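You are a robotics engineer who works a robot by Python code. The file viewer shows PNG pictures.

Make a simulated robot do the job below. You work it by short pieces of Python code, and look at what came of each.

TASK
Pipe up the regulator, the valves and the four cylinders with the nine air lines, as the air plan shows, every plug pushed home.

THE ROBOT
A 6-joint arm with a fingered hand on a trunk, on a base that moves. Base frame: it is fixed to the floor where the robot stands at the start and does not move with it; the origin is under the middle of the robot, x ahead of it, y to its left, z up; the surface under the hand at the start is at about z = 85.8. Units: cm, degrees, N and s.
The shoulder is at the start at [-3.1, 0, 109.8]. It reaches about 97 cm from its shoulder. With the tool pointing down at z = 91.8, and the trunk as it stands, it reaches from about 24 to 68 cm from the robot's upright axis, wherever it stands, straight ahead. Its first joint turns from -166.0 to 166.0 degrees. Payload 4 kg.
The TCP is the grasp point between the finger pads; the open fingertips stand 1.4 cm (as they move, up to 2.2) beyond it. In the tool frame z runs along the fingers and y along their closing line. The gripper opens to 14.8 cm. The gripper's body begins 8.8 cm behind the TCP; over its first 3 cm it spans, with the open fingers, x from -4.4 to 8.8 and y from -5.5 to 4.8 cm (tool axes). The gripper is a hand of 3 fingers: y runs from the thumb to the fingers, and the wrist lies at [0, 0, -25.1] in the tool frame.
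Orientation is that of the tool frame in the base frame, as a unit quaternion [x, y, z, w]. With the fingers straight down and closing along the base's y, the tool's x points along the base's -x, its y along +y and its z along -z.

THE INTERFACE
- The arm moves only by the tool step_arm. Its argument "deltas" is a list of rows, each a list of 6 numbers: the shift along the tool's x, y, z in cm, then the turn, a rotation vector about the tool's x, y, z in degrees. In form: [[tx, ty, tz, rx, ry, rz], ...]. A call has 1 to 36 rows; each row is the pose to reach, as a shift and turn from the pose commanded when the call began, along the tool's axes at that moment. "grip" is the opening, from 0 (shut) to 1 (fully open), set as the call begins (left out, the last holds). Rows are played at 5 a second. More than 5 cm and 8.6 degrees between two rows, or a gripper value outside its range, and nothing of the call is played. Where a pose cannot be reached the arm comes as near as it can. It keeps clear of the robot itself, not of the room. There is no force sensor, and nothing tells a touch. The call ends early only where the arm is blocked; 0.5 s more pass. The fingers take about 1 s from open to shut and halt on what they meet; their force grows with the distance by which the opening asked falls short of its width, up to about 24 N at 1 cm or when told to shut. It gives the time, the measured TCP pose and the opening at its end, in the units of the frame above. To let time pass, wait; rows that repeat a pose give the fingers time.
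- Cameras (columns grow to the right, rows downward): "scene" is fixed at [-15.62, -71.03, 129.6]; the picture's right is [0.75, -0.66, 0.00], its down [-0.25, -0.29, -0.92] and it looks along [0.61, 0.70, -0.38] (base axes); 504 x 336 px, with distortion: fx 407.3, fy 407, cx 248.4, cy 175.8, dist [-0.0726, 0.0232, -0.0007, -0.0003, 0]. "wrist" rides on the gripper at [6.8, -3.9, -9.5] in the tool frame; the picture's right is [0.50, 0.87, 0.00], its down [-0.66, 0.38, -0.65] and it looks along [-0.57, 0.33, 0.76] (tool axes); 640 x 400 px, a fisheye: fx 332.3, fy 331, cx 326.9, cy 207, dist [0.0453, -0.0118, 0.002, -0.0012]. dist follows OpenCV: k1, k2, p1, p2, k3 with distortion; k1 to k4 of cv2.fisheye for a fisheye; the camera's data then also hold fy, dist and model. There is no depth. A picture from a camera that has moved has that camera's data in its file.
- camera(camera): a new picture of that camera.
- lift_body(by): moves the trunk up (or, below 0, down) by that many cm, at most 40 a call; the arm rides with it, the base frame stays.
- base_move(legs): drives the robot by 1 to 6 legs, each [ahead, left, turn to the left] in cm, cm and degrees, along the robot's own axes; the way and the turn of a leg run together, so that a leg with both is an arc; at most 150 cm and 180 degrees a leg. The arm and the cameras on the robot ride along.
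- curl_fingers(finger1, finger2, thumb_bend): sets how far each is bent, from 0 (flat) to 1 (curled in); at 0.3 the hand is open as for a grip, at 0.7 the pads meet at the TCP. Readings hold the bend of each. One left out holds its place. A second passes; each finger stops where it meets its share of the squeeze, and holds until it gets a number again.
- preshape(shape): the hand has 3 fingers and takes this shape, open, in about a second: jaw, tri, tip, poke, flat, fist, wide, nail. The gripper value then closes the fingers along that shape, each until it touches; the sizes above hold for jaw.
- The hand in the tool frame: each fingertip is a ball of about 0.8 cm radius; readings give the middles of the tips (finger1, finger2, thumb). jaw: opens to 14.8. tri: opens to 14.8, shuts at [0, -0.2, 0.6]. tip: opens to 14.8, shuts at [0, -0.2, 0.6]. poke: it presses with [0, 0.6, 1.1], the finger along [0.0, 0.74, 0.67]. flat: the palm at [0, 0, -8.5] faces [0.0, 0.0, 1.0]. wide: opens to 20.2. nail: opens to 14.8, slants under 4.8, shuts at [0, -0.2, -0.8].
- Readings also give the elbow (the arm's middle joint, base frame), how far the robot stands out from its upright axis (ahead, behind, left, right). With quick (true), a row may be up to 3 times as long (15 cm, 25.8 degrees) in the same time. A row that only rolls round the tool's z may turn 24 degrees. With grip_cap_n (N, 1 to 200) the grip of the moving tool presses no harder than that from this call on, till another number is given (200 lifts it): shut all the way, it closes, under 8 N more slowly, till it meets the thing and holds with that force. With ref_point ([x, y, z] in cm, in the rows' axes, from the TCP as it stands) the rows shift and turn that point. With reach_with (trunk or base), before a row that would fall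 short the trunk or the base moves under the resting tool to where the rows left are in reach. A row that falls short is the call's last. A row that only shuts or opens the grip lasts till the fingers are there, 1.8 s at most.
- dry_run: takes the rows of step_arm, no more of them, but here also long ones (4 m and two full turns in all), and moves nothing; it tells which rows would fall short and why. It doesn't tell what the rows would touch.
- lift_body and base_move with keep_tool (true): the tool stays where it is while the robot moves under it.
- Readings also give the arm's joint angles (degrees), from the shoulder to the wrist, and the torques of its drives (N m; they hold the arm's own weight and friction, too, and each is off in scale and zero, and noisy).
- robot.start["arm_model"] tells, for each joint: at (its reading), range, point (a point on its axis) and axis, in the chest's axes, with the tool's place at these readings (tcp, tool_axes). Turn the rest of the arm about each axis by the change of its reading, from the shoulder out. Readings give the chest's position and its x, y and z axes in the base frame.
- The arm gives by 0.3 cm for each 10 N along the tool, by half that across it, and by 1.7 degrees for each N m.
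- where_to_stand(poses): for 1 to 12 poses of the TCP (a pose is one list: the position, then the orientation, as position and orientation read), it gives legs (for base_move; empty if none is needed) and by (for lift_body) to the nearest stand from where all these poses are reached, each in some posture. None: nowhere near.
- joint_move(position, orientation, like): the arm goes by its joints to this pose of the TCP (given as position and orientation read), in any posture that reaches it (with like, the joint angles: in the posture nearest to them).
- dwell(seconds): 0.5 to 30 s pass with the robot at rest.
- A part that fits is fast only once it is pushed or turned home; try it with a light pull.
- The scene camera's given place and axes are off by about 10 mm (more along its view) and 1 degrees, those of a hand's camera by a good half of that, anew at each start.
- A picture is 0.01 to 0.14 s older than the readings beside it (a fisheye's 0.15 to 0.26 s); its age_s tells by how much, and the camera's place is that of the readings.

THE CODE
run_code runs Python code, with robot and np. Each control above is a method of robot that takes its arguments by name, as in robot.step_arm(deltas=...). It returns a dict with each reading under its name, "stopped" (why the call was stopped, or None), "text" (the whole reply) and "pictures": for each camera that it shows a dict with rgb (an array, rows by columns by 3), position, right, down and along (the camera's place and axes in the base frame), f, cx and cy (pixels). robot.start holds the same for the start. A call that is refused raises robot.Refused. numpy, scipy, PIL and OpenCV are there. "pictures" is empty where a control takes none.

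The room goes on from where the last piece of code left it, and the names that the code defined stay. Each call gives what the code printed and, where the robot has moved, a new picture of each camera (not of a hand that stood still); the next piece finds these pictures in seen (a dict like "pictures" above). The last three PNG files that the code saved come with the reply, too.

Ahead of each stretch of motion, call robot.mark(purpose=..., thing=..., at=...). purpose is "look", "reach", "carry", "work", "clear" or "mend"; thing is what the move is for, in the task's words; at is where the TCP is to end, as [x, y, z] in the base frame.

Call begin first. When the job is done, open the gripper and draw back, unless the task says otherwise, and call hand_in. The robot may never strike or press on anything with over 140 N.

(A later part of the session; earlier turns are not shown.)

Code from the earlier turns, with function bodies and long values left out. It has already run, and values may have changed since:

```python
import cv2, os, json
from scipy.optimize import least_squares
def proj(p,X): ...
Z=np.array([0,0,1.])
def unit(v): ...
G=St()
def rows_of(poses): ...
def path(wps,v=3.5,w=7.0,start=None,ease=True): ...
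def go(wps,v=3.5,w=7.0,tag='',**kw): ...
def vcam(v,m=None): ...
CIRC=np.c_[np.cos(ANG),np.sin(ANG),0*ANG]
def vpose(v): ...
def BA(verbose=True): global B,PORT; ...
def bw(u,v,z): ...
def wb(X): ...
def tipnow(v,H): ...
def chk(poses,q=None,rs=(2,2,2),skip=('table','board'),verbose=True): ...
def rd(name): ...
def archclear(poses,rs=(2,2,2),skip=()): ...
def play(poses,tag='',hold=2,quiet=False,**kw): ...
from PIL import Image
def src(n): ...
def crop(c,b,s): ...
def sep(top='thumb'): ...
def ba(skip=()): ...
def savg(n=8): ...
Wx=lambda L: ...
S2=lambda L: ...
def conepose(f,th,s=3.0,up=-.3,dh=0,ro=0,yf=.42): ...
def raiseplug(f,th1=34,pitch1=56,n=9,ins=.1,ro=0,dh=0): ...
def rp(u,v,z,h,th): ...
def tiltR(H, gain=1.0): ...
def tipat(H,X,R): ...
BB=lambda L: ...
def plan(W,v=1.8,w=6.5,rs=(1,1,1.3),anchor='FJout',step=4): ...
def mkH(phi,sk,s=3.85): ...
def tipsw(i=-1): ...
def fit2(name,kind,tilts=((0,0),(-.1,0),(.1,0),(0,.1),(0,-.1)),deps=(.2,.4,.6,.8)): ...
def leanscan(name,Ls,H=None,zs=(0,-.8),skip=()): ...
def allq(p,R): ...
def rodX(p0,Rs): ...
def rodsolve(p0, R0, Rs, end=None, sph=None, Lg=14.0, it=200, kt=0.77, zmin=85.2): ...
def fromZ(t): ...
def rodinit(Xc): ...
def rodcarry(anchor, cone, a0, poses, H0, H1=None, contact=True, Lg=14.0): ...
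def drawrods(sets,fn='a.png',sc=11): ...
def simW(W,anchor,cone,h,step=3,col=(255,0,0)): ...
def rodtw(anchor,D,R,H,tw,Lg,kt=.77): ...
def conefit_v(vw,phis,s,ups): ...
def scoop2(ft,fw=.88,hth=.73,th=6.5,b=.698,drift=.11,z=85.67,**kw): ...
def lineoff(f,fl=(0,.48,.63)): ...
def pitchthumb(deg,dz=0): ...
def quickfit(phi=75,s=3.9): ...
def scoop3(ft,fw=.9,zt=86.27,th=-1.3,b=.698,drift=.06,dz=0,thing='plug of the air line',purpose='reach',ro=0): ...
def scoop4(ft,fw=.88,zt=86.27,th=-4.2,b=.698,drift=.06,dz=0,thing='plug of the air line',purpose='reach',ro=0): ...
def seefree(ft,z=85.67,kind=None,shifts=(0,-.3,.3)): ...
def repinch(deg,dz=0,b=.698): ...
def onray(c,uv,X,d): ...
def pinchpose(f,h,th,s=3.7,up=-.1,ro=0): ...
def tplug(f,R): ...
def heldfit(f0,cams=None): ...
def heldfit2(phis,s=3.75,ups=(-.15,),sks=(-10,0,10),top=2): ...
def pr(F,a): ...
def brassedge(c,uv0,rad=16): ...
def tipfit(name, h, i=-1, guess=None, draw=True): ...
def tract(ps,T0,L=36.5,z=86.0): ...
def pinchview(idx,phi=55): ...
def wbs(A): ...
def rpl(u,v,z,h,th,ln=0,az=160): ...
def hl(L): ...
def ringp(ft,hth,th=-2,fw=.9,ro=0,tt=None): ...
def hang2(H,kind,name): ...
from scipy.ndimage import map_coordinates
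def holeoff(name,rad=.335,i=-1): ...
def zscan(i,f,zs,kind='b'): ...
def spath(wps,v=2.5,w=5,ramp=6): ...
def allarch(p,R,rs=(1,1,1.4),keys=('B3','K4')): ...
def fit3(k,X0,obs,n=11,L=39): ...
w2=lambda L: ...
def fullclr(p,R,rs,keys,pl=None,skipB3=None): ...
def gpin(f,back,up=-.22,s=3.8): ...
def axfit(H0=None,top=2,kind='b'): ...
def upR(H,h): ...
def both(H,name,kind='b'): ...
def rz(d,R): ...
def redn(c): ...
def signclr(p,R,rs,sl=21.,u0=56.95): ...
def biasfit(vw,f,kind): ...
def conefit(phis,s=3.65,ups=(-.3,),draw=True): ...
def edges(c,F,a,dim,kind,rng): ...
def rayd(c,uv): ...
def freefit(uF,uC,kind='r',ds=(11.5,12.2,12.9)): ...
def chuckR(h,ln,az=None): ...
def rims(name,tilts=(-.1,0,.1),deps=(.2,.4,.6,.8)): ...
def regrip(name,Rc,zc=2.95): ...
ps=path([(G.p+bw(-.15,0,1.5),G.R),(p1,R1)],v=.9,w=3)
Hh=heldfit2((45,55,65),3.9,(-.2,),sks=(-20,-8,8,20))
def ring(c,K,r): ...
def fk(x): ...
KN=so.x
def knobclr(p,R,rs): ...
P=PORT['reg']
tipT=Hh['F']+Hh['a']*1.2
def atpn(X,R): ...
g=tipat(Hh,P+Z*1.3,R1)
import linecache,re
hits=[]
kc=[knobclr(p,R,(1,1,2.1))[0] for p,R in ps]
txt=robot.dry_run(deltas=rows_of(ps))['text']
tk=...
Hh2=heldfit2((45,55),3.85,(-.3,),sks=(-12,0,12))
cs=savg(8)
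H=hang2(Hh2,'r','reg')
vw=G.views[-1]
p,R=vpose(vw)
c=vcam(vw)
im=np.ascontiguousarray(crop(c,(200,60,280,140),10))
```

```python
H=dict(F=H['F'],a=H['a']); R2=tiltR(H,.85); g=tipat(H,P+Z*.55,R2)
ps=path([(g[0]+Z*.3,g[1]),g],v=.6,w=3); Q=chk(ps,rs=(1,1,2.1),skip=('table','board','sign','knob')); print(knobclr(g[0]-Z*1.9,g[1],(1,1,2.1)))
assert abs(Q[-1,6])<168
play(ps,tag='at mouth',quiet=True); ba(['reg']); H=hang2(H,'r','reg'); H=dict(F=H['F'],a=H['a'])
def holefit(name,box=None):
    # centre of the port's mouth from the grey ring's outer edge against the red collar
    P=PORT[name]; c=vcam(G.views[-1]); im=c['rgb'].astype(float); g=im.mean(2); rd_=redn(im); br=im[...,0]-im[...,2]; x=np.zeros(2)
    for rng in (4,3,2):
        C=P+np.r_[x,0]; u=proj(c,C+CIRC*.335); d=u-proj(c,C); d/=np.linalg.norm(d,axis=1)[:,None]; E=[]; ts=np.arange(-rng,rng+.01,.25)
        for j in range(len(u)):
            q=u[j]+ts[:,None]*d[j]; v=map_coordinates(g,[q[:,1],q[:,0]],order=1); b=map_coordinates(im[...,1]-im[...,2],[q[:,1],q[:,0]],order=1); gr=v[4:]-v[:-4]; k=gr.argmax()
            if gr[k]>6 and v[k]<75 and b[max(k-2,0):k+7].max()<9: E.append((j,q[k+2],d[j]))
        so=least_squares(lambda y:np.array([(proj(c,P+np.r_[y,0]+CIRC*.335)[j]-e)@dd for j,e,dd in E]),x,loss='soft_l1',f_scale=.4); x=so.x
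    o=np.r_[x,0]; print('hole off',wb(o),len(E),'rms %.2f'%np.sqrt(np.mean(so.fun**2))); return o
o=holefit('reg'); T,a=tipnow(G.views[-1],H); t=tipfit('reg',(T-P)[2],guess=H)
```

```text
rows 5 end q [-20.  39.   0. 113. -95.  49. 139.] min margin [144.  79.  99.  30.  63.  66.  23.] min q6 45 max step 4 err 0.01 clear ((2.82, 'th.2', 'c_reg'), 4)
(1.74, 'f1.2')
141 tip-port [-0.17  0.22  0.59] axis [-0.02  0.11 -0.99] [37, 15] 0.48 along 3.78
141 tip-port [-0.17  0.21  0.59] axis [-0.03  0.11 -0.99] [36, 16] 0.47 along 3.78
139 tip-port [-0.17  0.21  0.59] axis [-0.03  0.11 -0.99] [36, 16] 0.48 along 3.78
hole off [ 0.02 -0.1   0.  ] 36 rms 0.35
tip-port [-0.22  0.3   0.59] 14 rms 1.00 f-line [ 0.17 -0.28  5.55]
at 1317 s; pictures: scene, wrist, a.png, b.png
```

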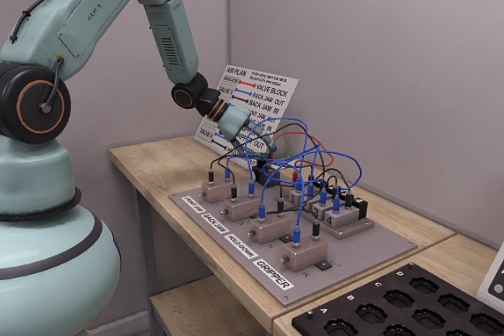

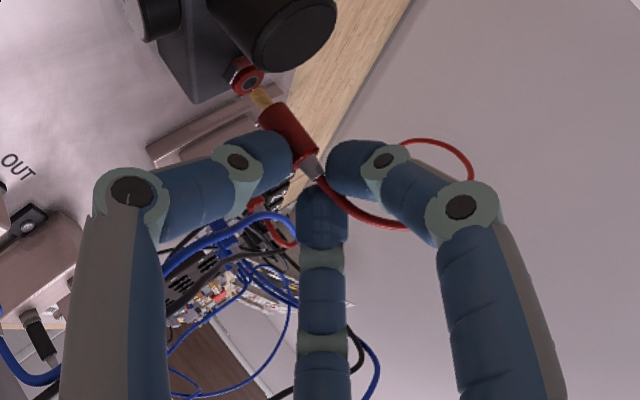

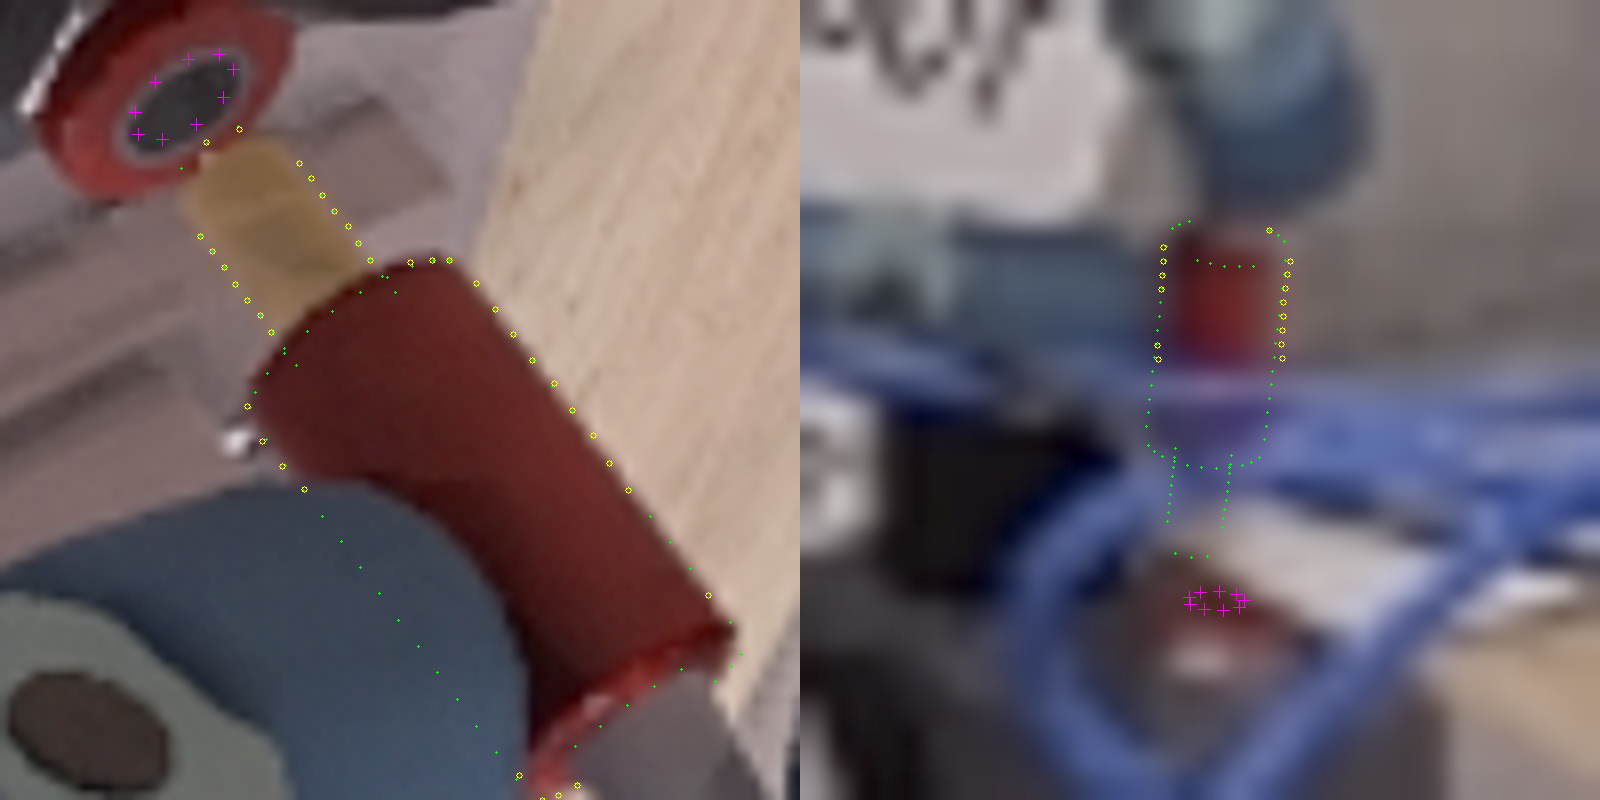

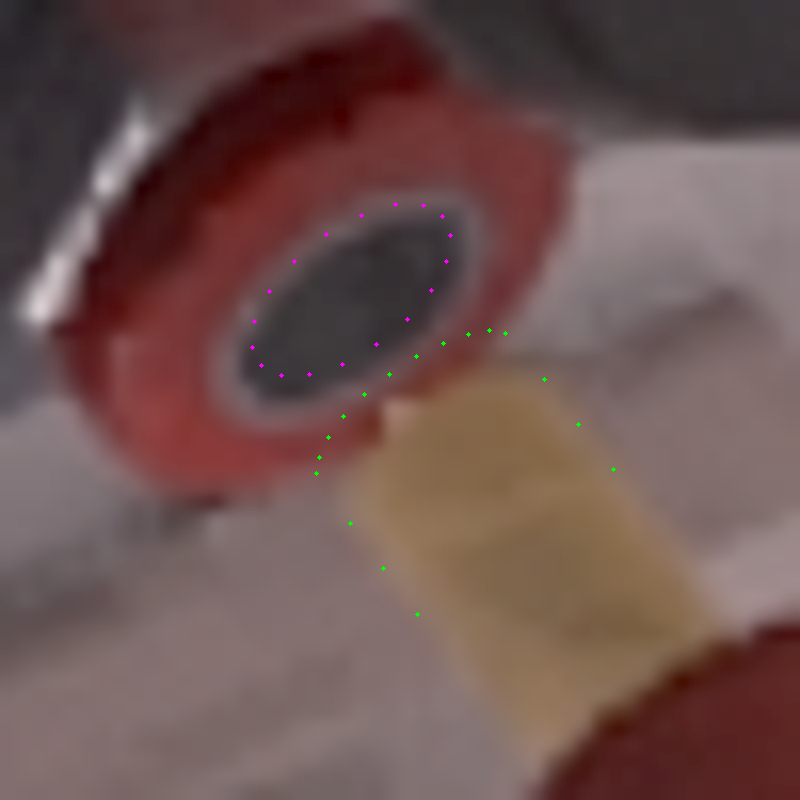

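```python
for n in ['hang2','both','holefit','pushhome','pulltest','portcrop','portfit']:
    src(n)
c=vcam(G.views[-1]); u=proj(c,PORT['reg']).round().astype(int); print(u)
Image.fromarray(crop(c,(u[0]-70,u[1]-90,u[0]+70,u[1]+40),7)).save('a.png')
cs=savg(16); u=proj(cs,PORT['reg']).round().astype(int); print(u)
Image.fromarray(crop(cs,(u[0]-25,u[1]-35,u[0]+25,u[1]+15),18)).save('b.png')
```

```text
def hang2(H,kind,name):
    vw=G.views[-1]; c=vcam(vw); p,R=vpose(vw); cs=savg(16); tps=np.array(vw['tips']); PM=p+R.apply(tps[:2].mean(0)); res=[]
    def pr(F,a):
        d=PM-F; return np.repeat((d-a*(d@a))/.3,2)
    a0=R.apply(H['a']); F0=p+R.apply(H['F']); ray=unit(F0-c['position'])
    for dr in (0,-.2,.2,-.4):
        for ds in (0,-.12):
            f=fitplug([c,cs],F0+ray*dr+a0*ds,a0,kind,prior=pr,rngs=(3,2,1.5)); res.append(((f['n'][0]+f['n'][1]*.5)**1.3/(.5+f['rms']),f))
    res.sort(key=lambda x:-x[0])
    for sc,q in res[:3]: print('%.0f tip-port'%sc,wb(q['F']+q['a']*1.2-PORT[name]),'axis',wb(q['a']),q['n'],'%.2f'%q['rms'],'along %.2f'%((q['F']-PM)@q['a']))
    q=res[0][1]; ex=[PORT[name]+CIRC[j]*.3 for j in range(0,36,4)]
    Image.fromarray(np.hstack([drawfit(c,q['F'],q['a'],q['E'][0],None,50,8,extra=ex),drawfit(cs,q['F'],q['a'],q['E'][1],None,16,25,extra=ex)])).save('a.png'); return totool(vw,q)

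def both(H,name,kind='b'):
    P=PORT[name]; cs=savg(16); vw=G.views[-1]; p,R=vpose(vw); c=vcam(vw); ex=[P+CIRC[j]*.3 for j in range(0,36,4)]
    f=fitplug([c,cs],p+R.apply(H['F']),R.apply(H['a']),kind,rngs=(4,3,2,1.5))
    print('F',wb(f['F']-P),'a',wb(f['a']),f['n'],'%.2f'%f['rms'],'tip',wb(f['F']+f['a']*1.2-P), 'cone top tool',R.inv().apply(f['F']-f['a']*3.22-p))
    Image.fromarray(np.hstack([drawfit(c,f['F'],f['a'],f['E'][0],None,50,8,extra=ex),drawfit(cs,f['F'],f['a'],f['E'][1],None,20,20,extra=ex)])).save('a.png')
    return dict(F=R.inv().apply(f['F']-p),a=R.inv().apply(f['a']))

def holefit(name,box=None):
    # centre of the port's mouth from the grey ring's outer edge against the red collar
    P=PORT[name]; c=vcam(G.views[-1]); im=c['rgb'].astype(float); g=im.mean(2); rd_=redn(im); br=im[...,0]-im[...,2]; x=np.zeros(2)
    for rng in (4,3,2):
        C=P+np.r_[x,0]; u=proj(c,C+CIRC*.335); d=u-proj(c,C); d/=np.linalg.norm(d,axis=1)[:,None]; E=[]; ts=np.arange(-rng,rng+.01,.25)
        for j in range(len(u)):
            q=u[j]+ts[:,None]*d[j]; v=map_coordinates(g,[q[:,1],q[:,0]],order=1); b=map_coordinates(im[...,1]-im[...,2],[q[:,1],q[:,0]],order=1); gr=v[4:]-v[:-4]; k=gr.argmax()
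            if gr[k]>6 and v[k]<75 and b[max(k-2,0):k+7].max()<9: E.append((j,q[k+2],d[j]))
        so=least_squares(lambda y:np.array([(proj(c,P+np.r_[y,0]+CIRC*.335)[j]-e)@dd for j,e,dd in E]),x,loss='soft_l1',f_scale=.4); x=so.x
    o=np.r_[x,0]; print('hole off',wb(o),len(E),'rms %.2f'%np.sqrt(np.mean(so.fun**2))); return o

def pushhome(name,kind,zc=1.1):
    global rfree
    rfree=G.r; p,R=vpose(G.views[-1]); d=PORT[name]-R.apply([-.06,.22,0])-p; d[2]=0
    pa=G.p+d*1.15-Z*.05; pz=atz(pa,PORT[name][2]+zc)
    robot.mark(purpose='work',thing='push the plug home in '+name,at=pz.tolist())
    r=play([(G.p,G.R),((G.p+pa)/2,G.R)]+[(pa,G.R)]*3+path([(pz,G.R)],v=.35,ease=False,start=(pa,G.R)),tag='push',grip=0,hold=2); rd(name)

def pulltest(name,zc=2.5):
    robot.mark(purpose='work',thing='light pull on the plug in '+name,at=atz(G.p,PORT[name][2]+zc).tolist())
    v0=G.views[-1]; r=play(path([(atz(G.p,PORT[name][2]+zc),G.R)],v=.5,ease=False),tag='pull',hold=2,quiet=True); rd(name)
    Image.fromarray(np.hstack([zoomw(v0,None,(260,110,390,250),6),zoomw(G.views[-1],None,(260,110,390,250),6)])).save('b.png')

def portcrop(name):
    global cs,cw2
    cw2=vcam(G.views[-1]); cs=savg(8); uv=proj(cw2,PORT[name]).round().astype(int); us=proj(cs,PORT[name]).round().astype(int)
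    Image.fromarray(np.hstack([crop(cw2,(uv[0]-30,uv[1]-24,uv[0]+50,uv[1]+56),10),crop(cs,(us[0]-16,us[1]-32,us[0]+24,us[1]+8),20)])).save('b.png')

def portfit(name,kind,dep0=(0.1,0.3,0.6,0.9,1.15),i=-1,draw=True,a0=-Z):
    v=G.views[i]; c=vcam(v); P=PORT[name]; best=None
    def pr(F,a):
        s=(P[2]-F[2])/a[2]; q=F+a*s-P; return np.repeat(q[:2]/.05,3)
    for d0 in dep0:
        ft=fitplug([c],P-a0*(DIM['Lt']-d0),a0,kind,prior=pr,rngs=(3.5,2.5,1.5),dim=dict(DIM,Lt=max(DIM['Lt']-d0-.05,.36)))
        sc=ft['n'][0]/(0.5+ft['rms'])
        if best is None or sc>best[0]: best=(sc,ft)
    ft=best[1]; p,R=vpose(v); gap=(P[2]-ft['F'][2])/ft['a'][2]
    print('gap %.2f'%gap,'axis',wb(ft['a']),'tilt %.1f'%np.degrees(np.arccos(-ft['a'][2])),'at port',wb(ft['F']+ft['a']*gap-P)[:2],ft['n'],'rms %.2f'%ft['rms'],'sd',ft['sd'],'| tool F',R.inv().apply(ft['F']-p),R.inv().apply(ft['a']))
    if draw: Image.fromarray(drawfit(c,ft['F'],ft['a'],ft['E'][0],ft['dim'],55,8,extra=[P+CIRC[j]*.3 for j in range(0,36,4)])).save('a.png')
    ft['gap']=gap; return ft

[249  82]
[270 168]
at 1317 s; pictures: a.png, b.png
```

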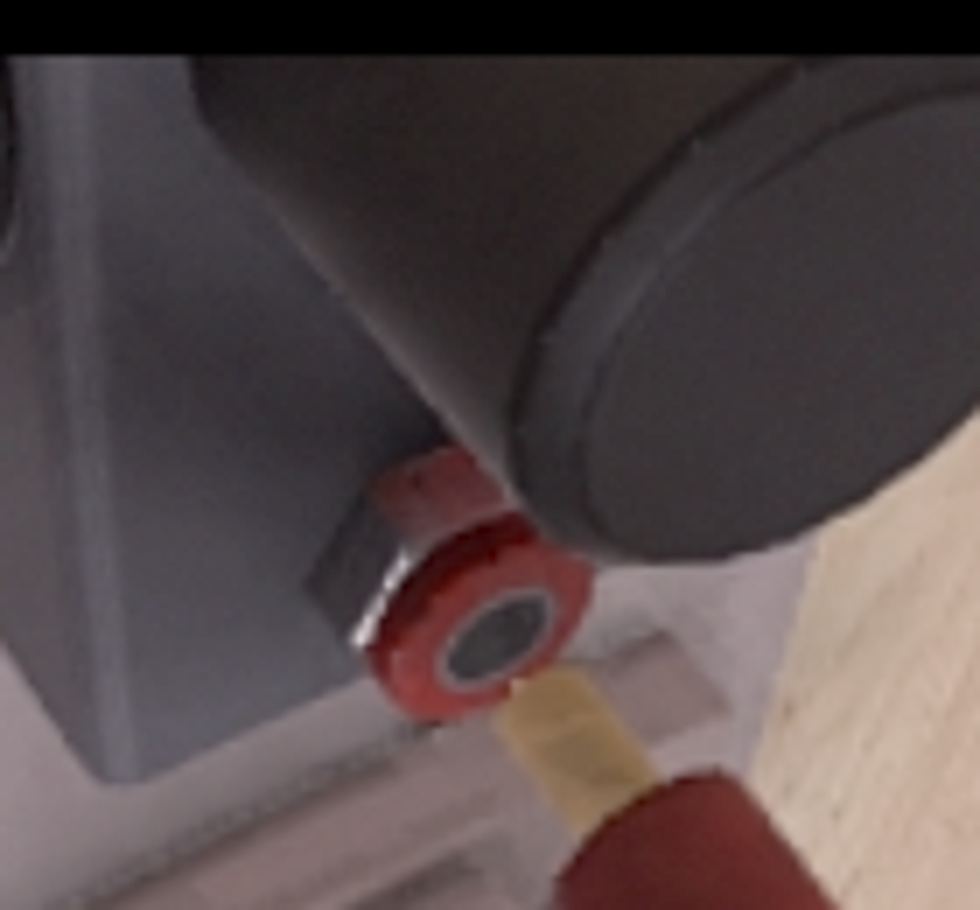

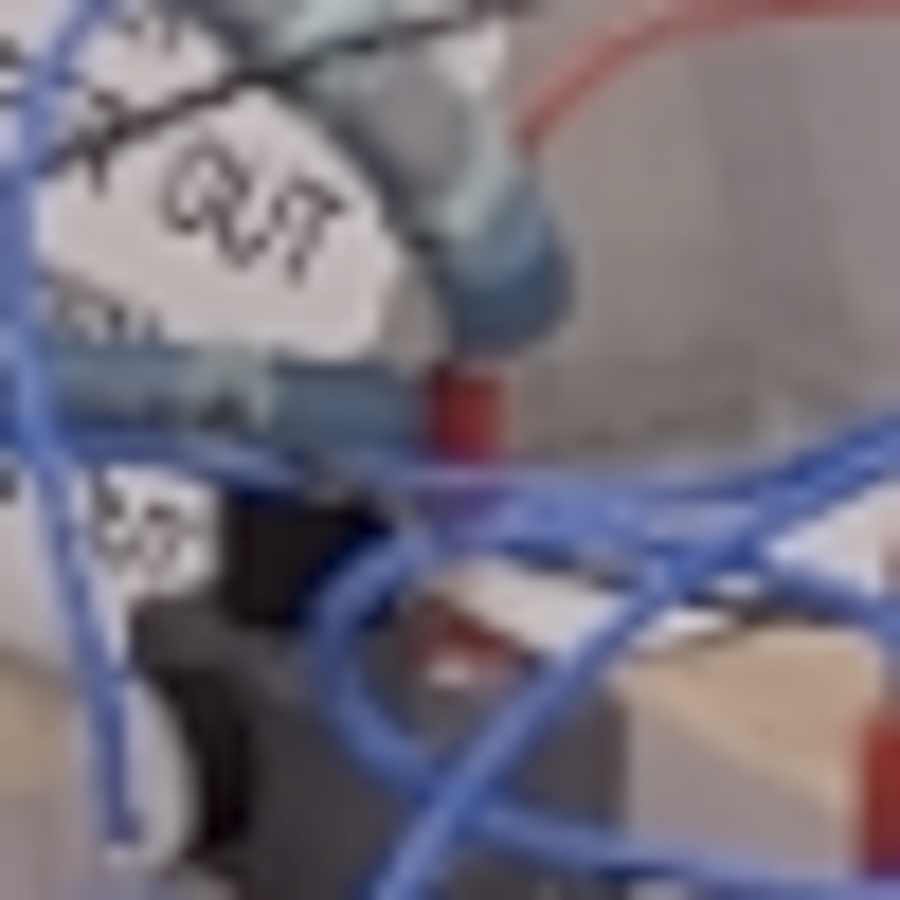

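```python
vw=G.views[-1]; p,R=vpose(vw); c=vcam(vw); P=PORT['reg']
print('wrist cam',wb(c['position']-P),'scene',wb(unit(cs['position']-P)))
print('H',H['F'],H['a'])
for nm,F,a in (('H',H['F'],H['a']),('old',np.array([.73,-2.75,2.68]),unit(np.array([.18,-.79,.59])))):
    Fw=p+R.apply(F); aw=R.apply(a); T=Fw+aw*1.2
    print(nm,'tip',wb(T-P),'a',wb(aw),'wrist tip px',proj(c,T),'F px',proj(c,Fw),'scene F',proj(cs,Fw),proj(cs,Fw-aw*2.3))
print('port px',proj(c,P),proj(cs,P))
print([wb(t-P) for t in tipsw()])
# scene: red body centre columns
im=cs['rgb'].astype(float); rr=im[...,0]-(im[...,1]+im[...,2])/2
u=proj(cs,P).round().astype(int)
for y in range(u[1]-16,u[1]+5):
    row=np.clip(rr[y,u[0]-6:u[0]+7]-15,0,None); print(y, np.round(rr[y,u[0]-6:u[0]+7]).astype(int), (row@np.arange(u[0]-6,u[0]+7)/max(row.sum(),1)).round(2))
```

```text
wrist cam [-5.47 10.79  7.2 ] scene [-0.54 -0.76  0.35]
H [ 0.8  -2.76  2.6 ] [ 0.23 -0.82  0.52]
H tip [-0.17  0.22  0.59] a [-0.02  0.11 -0.99] wrist tip px [254.21  89.85] F px [271.25 112.59] scene F [269.68 161.24] [270.59 153.29]
old tip [-0.11  0.02  0.55] a [ 0.01  0.02 -1.  ] wrist tip px [254.59  91.57] F px [270.94 113.11] scene F [269.97 161.46] [270.22 153.3 ]
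port px [249.5   81.68] [270.15 167.54]
[array([0.62, 0.46, 5.49]), array([-0.27, -1.01,  5.6 ]), array([-1.41,  0.23,  3.59])]
152 [1 2 4 6 8 6 4 2 1 0 0 4 8] 0.0
153 [-10  -9  -7   0   8  15  18  21  19  13   9   8   9] 271.04
154 [-18 -18 -15  -6   8  26  36  40  34  22  12  10  10] 270.88
155 [-21 -20 -18 -10   8  33  49  52  43  25  14  10  10] 270.83
156 [-22 -22 -20 -12   8  34  52  56  45  26  14  10   9] 270.83
157 [-23 -25 -24 -16   4  28  45  50  40  23  12   8   8] 270.86
158 [-20 -26 -28 -24 -10   8  21  26  21  10   2  -2  -1] 271.0
159 [-12 -18 -24 -26 -20 -12  -5  -3  -7 -14 -18 -20 -21] 0.0
160 [ -2  -8 -12 -14 -15 -14 -12 -14 -21 -30 -36 -38 -40] 0.0
161 [  0  -2  -5  -8 -10 -12 -15 -18 -26 -36 -44 -48 -50] 0.0
162 [ -4  -8 -16 -19 -20 -23 -25 -28 -34 -40 -46 -48 -50] 0.0
163 [-15 -27 -34 -36 -32 -28 -24 -24 -28 -31 -34 -34 -34] 0.0
164 [-29 -40 -42 -35 -24 -12  -4  -3  -7 -10 -11 -11 -11] 0.0
165 [-36 -38 -32 -20  -6   8  16  14   8   4   4   4   4] 135.0
166 [-34 -28 -16  -4   8  18  20  19  15  12  10  10   6] 270.08
167 [-28 -17  -6   5  15  24  27  26  22  16  12   8   0] 270.47
168 [-22 -11   0   9  21  30  34  35  32  20  10   0 -13] 270.51
169 [-21  -9   0   9  20  28  34  36  31  17   1 -16 -28] 270.5
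170 [-24 -12  -2   4  10  18  21  24  17   3 -15 -30 -36] 270.53
171 [-29 -21  -9  -1   4   7   9   6   0 -15 -30 -37 -32] 0.0
172 [-34 -32 -20  -8   0   2   2  -5 -18 -30 -37 -32 -20] 0.0
at 1317 s; pictures: none, as the robot has not moved
```

```python
tgt=G.p+bw(.11,-.12,-.36)
robot.mark(purpose='carry',thing='red plug into the regulator port',at=(tgt-Z*.7).tolist())
rfree=G.r
go([(tgt,G.R)],v=.3,tag='lower',quiet=True)
ba(['reg']); H2=hang2(H,'r','reg'); o=holefit('reg'); rd('reg')
c=vcam(G.views[-1]); u=proj(c,PORT['reg']).round().astype(int)
Image.fromarray(crop(c,(u[0]-30,u[1]-30,u[0]+50,u[1]+50),12)).save('b.png')
print([wb(t-P) for t in tipsw()])
```

```text
109 tip-port [-0.14  0.14  0.19] axis [-0.04  0.13 -0.99] [29, 14] 0.46 along 3.78
101 tip-port [-0.15  0.17  0.2 ] axis [-0.03  0.11 -0.99] [33, 12] 0.66 along 3.77
101 tip-port [-0.07  0.    0.17] axis [-0.02  0.08 -1.  ] [28, 13] 0.49 along 3.78
hole off [-0.04 -0.15  0.  ] 23 rms 0.46
  cmd 5.25 TCP over port 5.16 force [ 1.86 -1.1  -1.82]
[array([0.7 , 0.33, 5.07]), array([-0.2 , -1.14,  5.18]), array([-1.33,  0.1 ,  3.17])]
at 1318 s; pictures: scene, wrist, a.png, b.png
```

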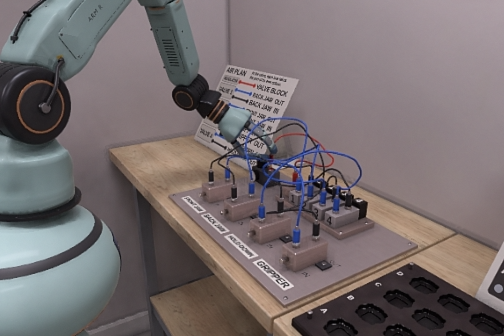

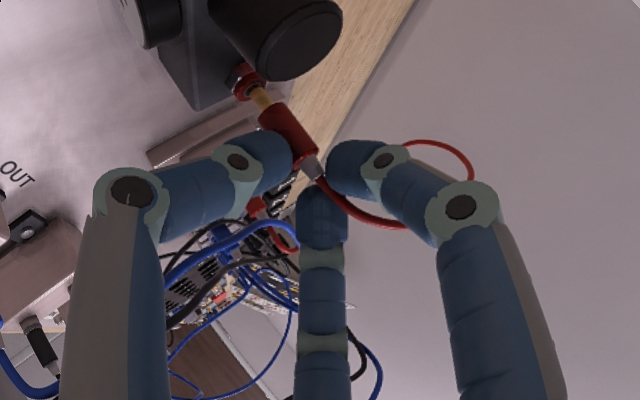

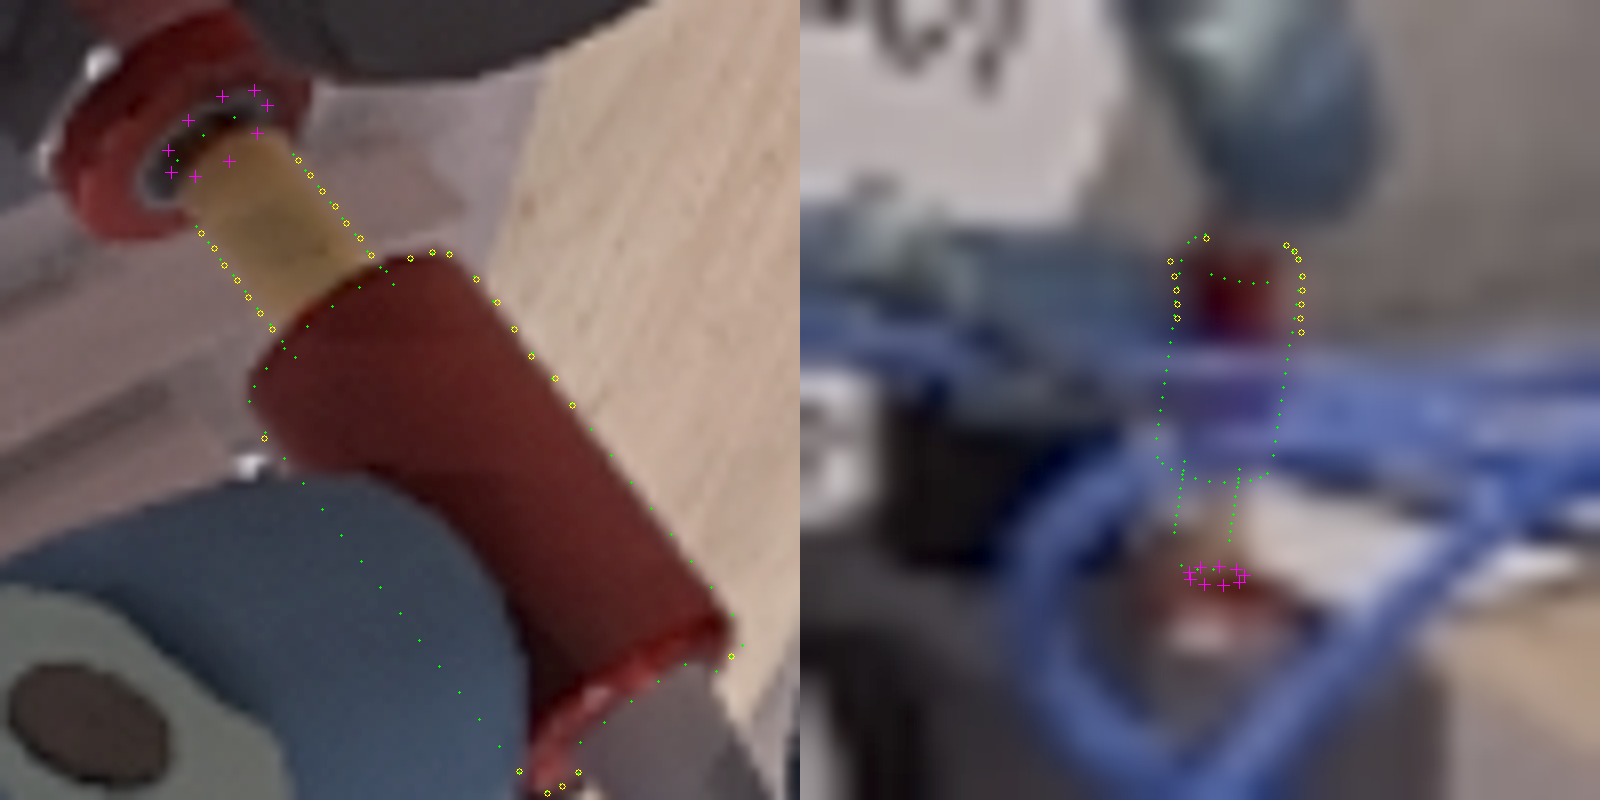

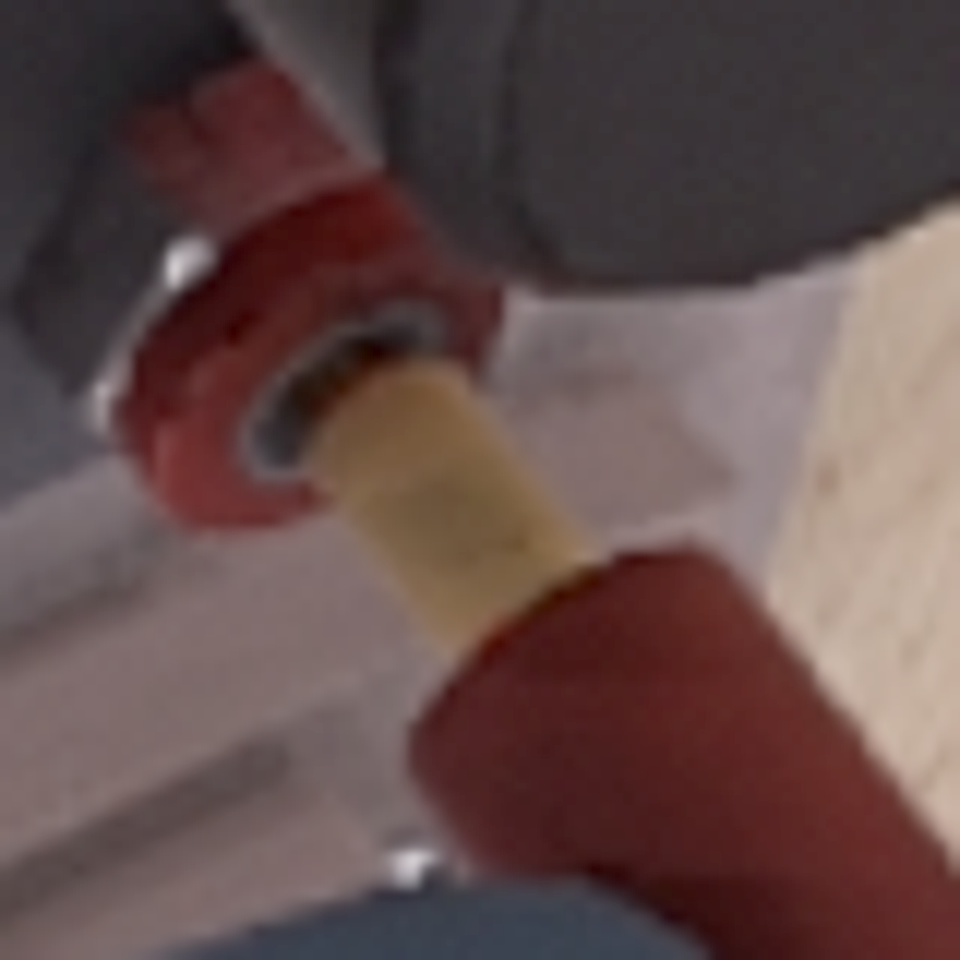

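```python
rfree=G.r
tgt=G.p+bw(.03,-.08,0)
play([(tgt-Z*.05,G.R)]+path([(tgt-Z*.42,G.R)],v=.2,ease=False,start=(tgt-Z*.05,G.R)),tag='enter',quiet=True)
ba(['reg']); rd('reg')
c=vcam(G.views[-1]); u=proj(c,PORT['reg']).round().astype(int)
Image.fromarray(crop(c,(u[0]-30,u[1]-30,u[0]+50,u[1]+50),12)).save('b.png')
H3=hang2(H2,'r','reg')
print([wb(t-P) for t in tipsw()])
```

```text
cmd 4.83 TCP over port 4.75 force [-3.38  1.74  1.91]
80 tip-port [-0.14  0.21 -0.12] axis [-0.04  0.16 -0.99] [22, 12] 0.45 along 3.77
77 tip-port [ 0.03 -0.12 -0.2 ] axis [ 0.    0.06 -1.  ] [24, 15] 0.65 along 3.80
77 tip-port [ 0.02 -0.1  -0.33] axis [ 0.    0.06 -1.  ] [24, 13] 0.61 along 3.93
[array([0.74, 0.21, 4.7 ]), array([-0.18, -1.23,  4.86]), array([-1.35, -0.01,  2.97])]
at 1320 s; pictures: scene, wrist, b.png, a.png
```

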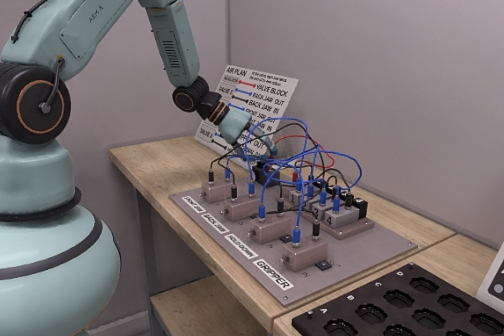

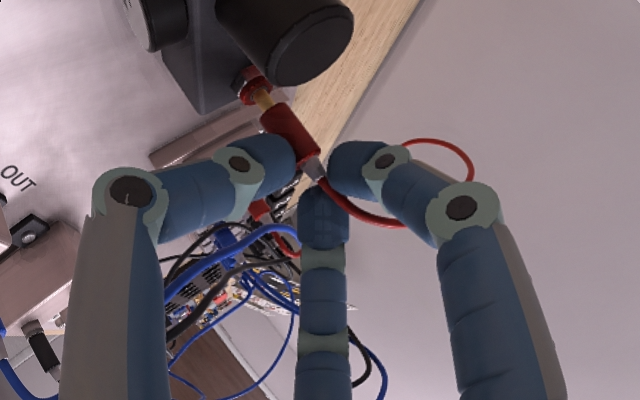

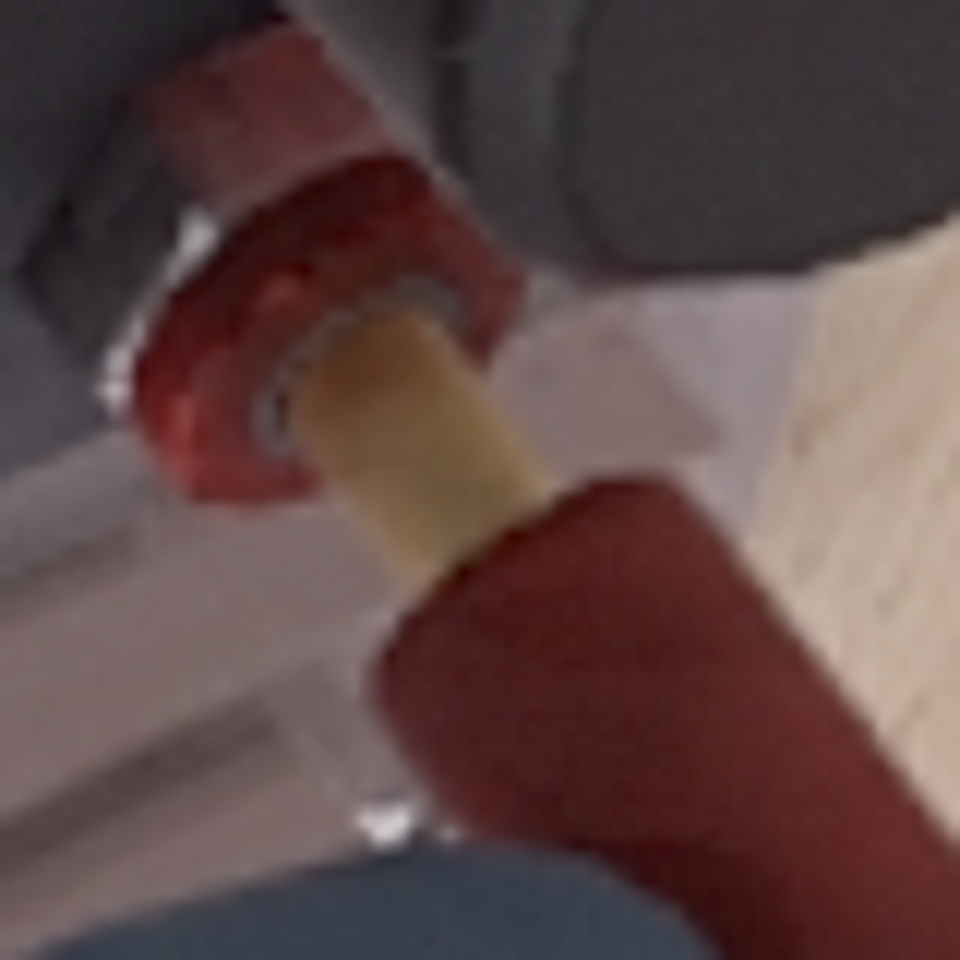

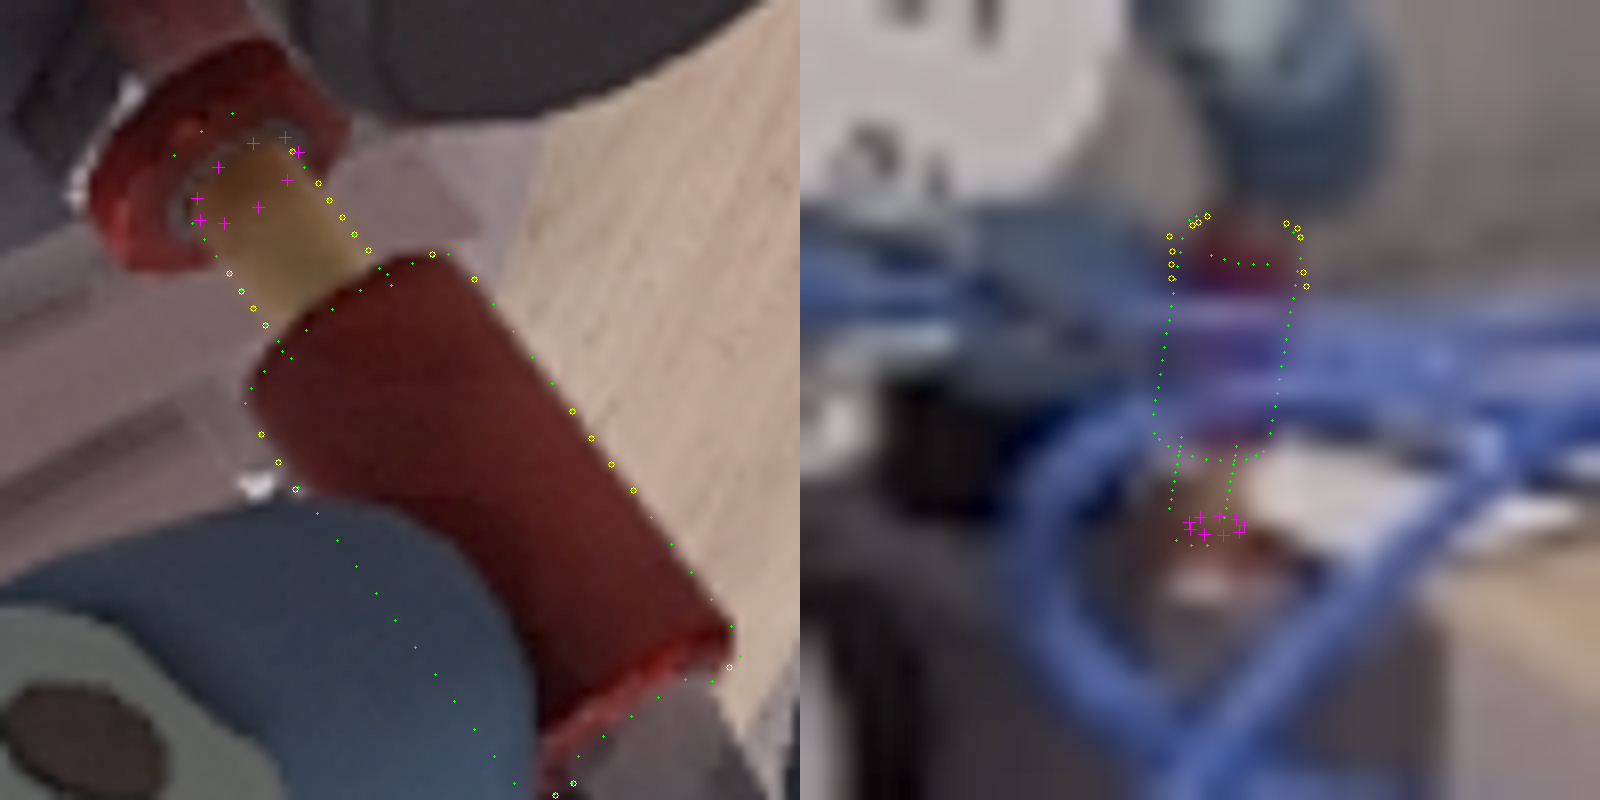

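```python
tgt=G.p+bw(0,.02,-.55)
robot.mark(purpose='work',thing='start the red plug in the regulator port',at=(tgt-Z*.3).tolist())
play(path([(tgt,G.R)],v=.25,ease=False),tag='press',quiet=True)
ba(['reg']); rd('reg')
c=vcam(G.views[-1]); u=proj(c,PORT['reg']).round().astype(int)
q=fit2('reg','r')
Image.fromarray(crop(c,(u[0]-30,u[1]-30,u[0]+90,u[1]+100),8)).save('b.png')
```

```text
cmd 4.28 TCP over port 4.39 force [0.55 1.53 5.49]
52 F [-0.01 -0.02  0.53] a [ 0.03  0.03 -1.  ] [13, 4] 0.15
50 F [-0.   -0.02  0.53] a [-0.09  0.07 -0.99] [19, 4] 0.55
48 F [ 0.01 -0.01  0.19] a [ 0.06  0.13 -0.99] [11, 6] 0.15
tips [array([0.17, 0.43, 4.09]), array([-0.24, -1.08,  4.49]), array([-1.59,  0.41,  2.3 ])]
at 1323 s; pictures: scene, wrist, a.png, b.png
```

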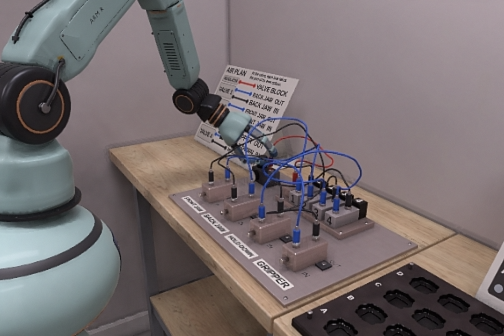

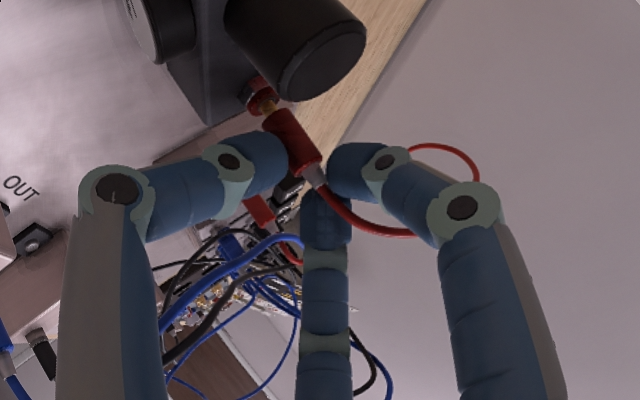

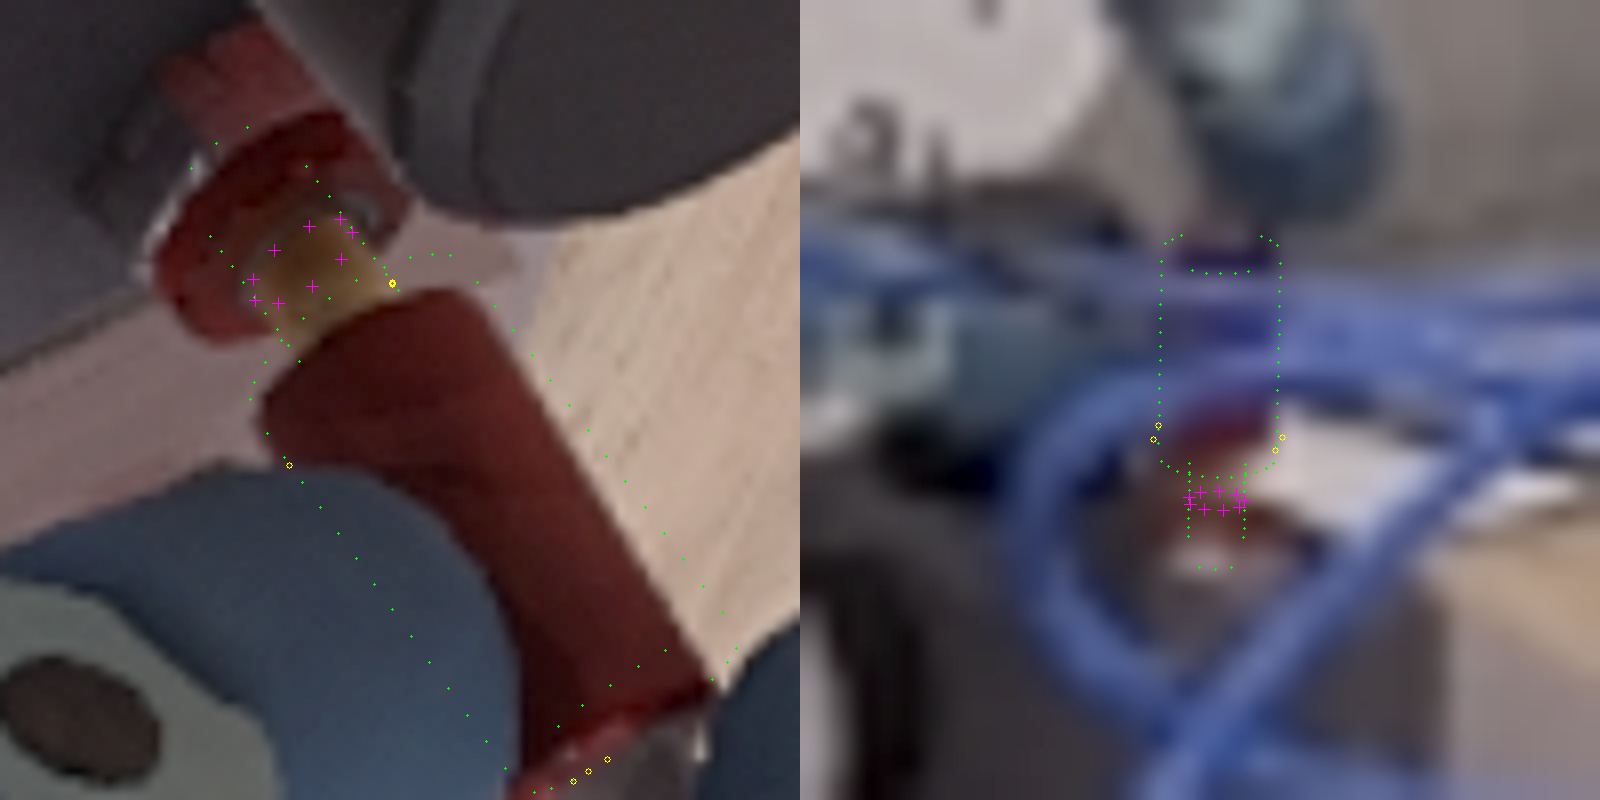

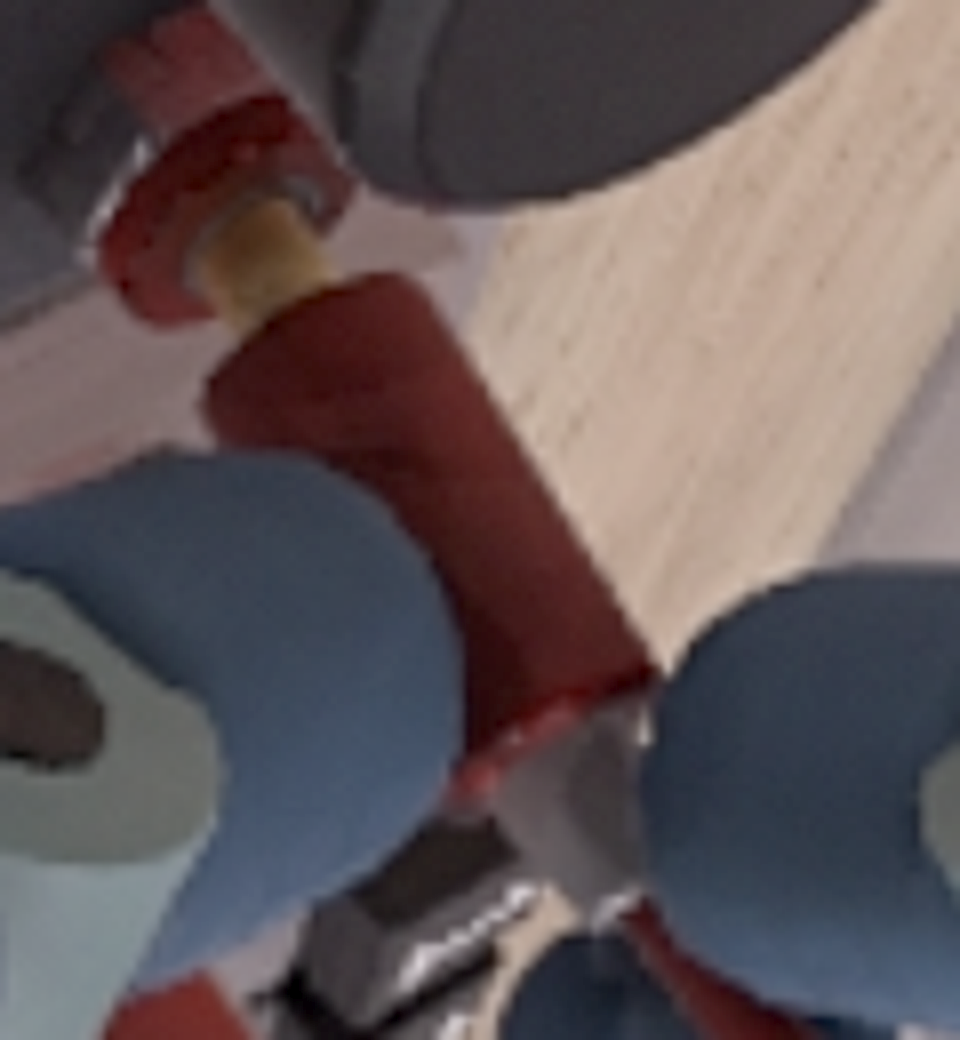

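```python
print({k:G.r[k] for k in G.r if k not in ('pictures','text')})
for i in (-3,-2,-1): print(np.array(G.views[i]['tips']), wb(vpose(G.views[i])[0]-P), wb(vpose(G.views[i])[1].apply([0,0,1])))
q=fit2('reg','r',tilts=((0,0),(.1,0),(.1,-.1),(.15,.05),(0,-.1),(.05,.05),(-.1,0)),deps=(.3,.4,.5))
```

```text
{'stopped': None, 'time_s': 1321.3, 'position': [56.27, 1.48, 95.09], 'orientation': [0.791, 0.413, 0.127, 0.433], 'finger_gap': 1.01, 'shape': 'fingers', 'bend': [0.71, 0.69, 0.6], 'fingertips': [[0.64, 0.15, 0.45], [-0.91, 0.51, 0.67], [0.04, -2.28, 0.39]], 'joint angles': [-20.1, 41.0, 0.0, 112.6, -96.3, 49.0, 140.6], 'joint torques': [-0.19, -16.84, -0.07, -2.19, 0.28, -0.06, 0.08], 'elbow': [26.89, 9.52, 140.48], "joints allow a turn about the tool's z of": [30.0, -310.0], 'trunk travel left (down, up)': [-31.5, 0.2], 'robot x, y, heading': [0.39, -0.42, -0.1], 'stands out': [58.8, 26.0, 33.1, 26.0], 'chest position': [-3.67, -0.04, 116.75], 'chest axes': [[0.9972, 0.0, -0.0744], [0.0, 1.0, 0.0], [0.0744, 0.0, 0.9972]]}
[[ 0.92  0.54  0.71]
 [-0.8   0.39  0.77]
 [ 0.02 -2.1   0.64]] [-0.53 -0.01  5.21] [ 0.65 -0.48 -0.59]
[[ 0.91  0.6   0.68]
 [-0.8   0.46  0.68]
 [-0.03 -1.94  0.47]] [-0.5  -0.13  4.78] [ 0.65 -0.48 -0.6 ]
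[[ 0.64  0.15  0.45]
 [-0.91  0.51  0.67]
 [ 0.04 -2.28  0.39]] [-0.53  0.12  4.34] [ 0.65 -0.48 -0.59]
48 F [ 0.03 -0.11  0.58] a [-0.05  0.22 -0.97] [18, 5] 0.56
47 F [-0.01 -0.11  0.61] a [ 0.01  0.19 -0.98] [15, 7] 0.44
46 F [-0.01 -0.11  0.61] a [ 0.01  0.2  -0.98] [16, 7] 0.53
tips [array([0.17, 0.43, 4.09]), array([-0.24, -1.08,  4.49]), array([-1.59,  0.41,  2.3 ])]
at 1323 s; pictures: a.png
```

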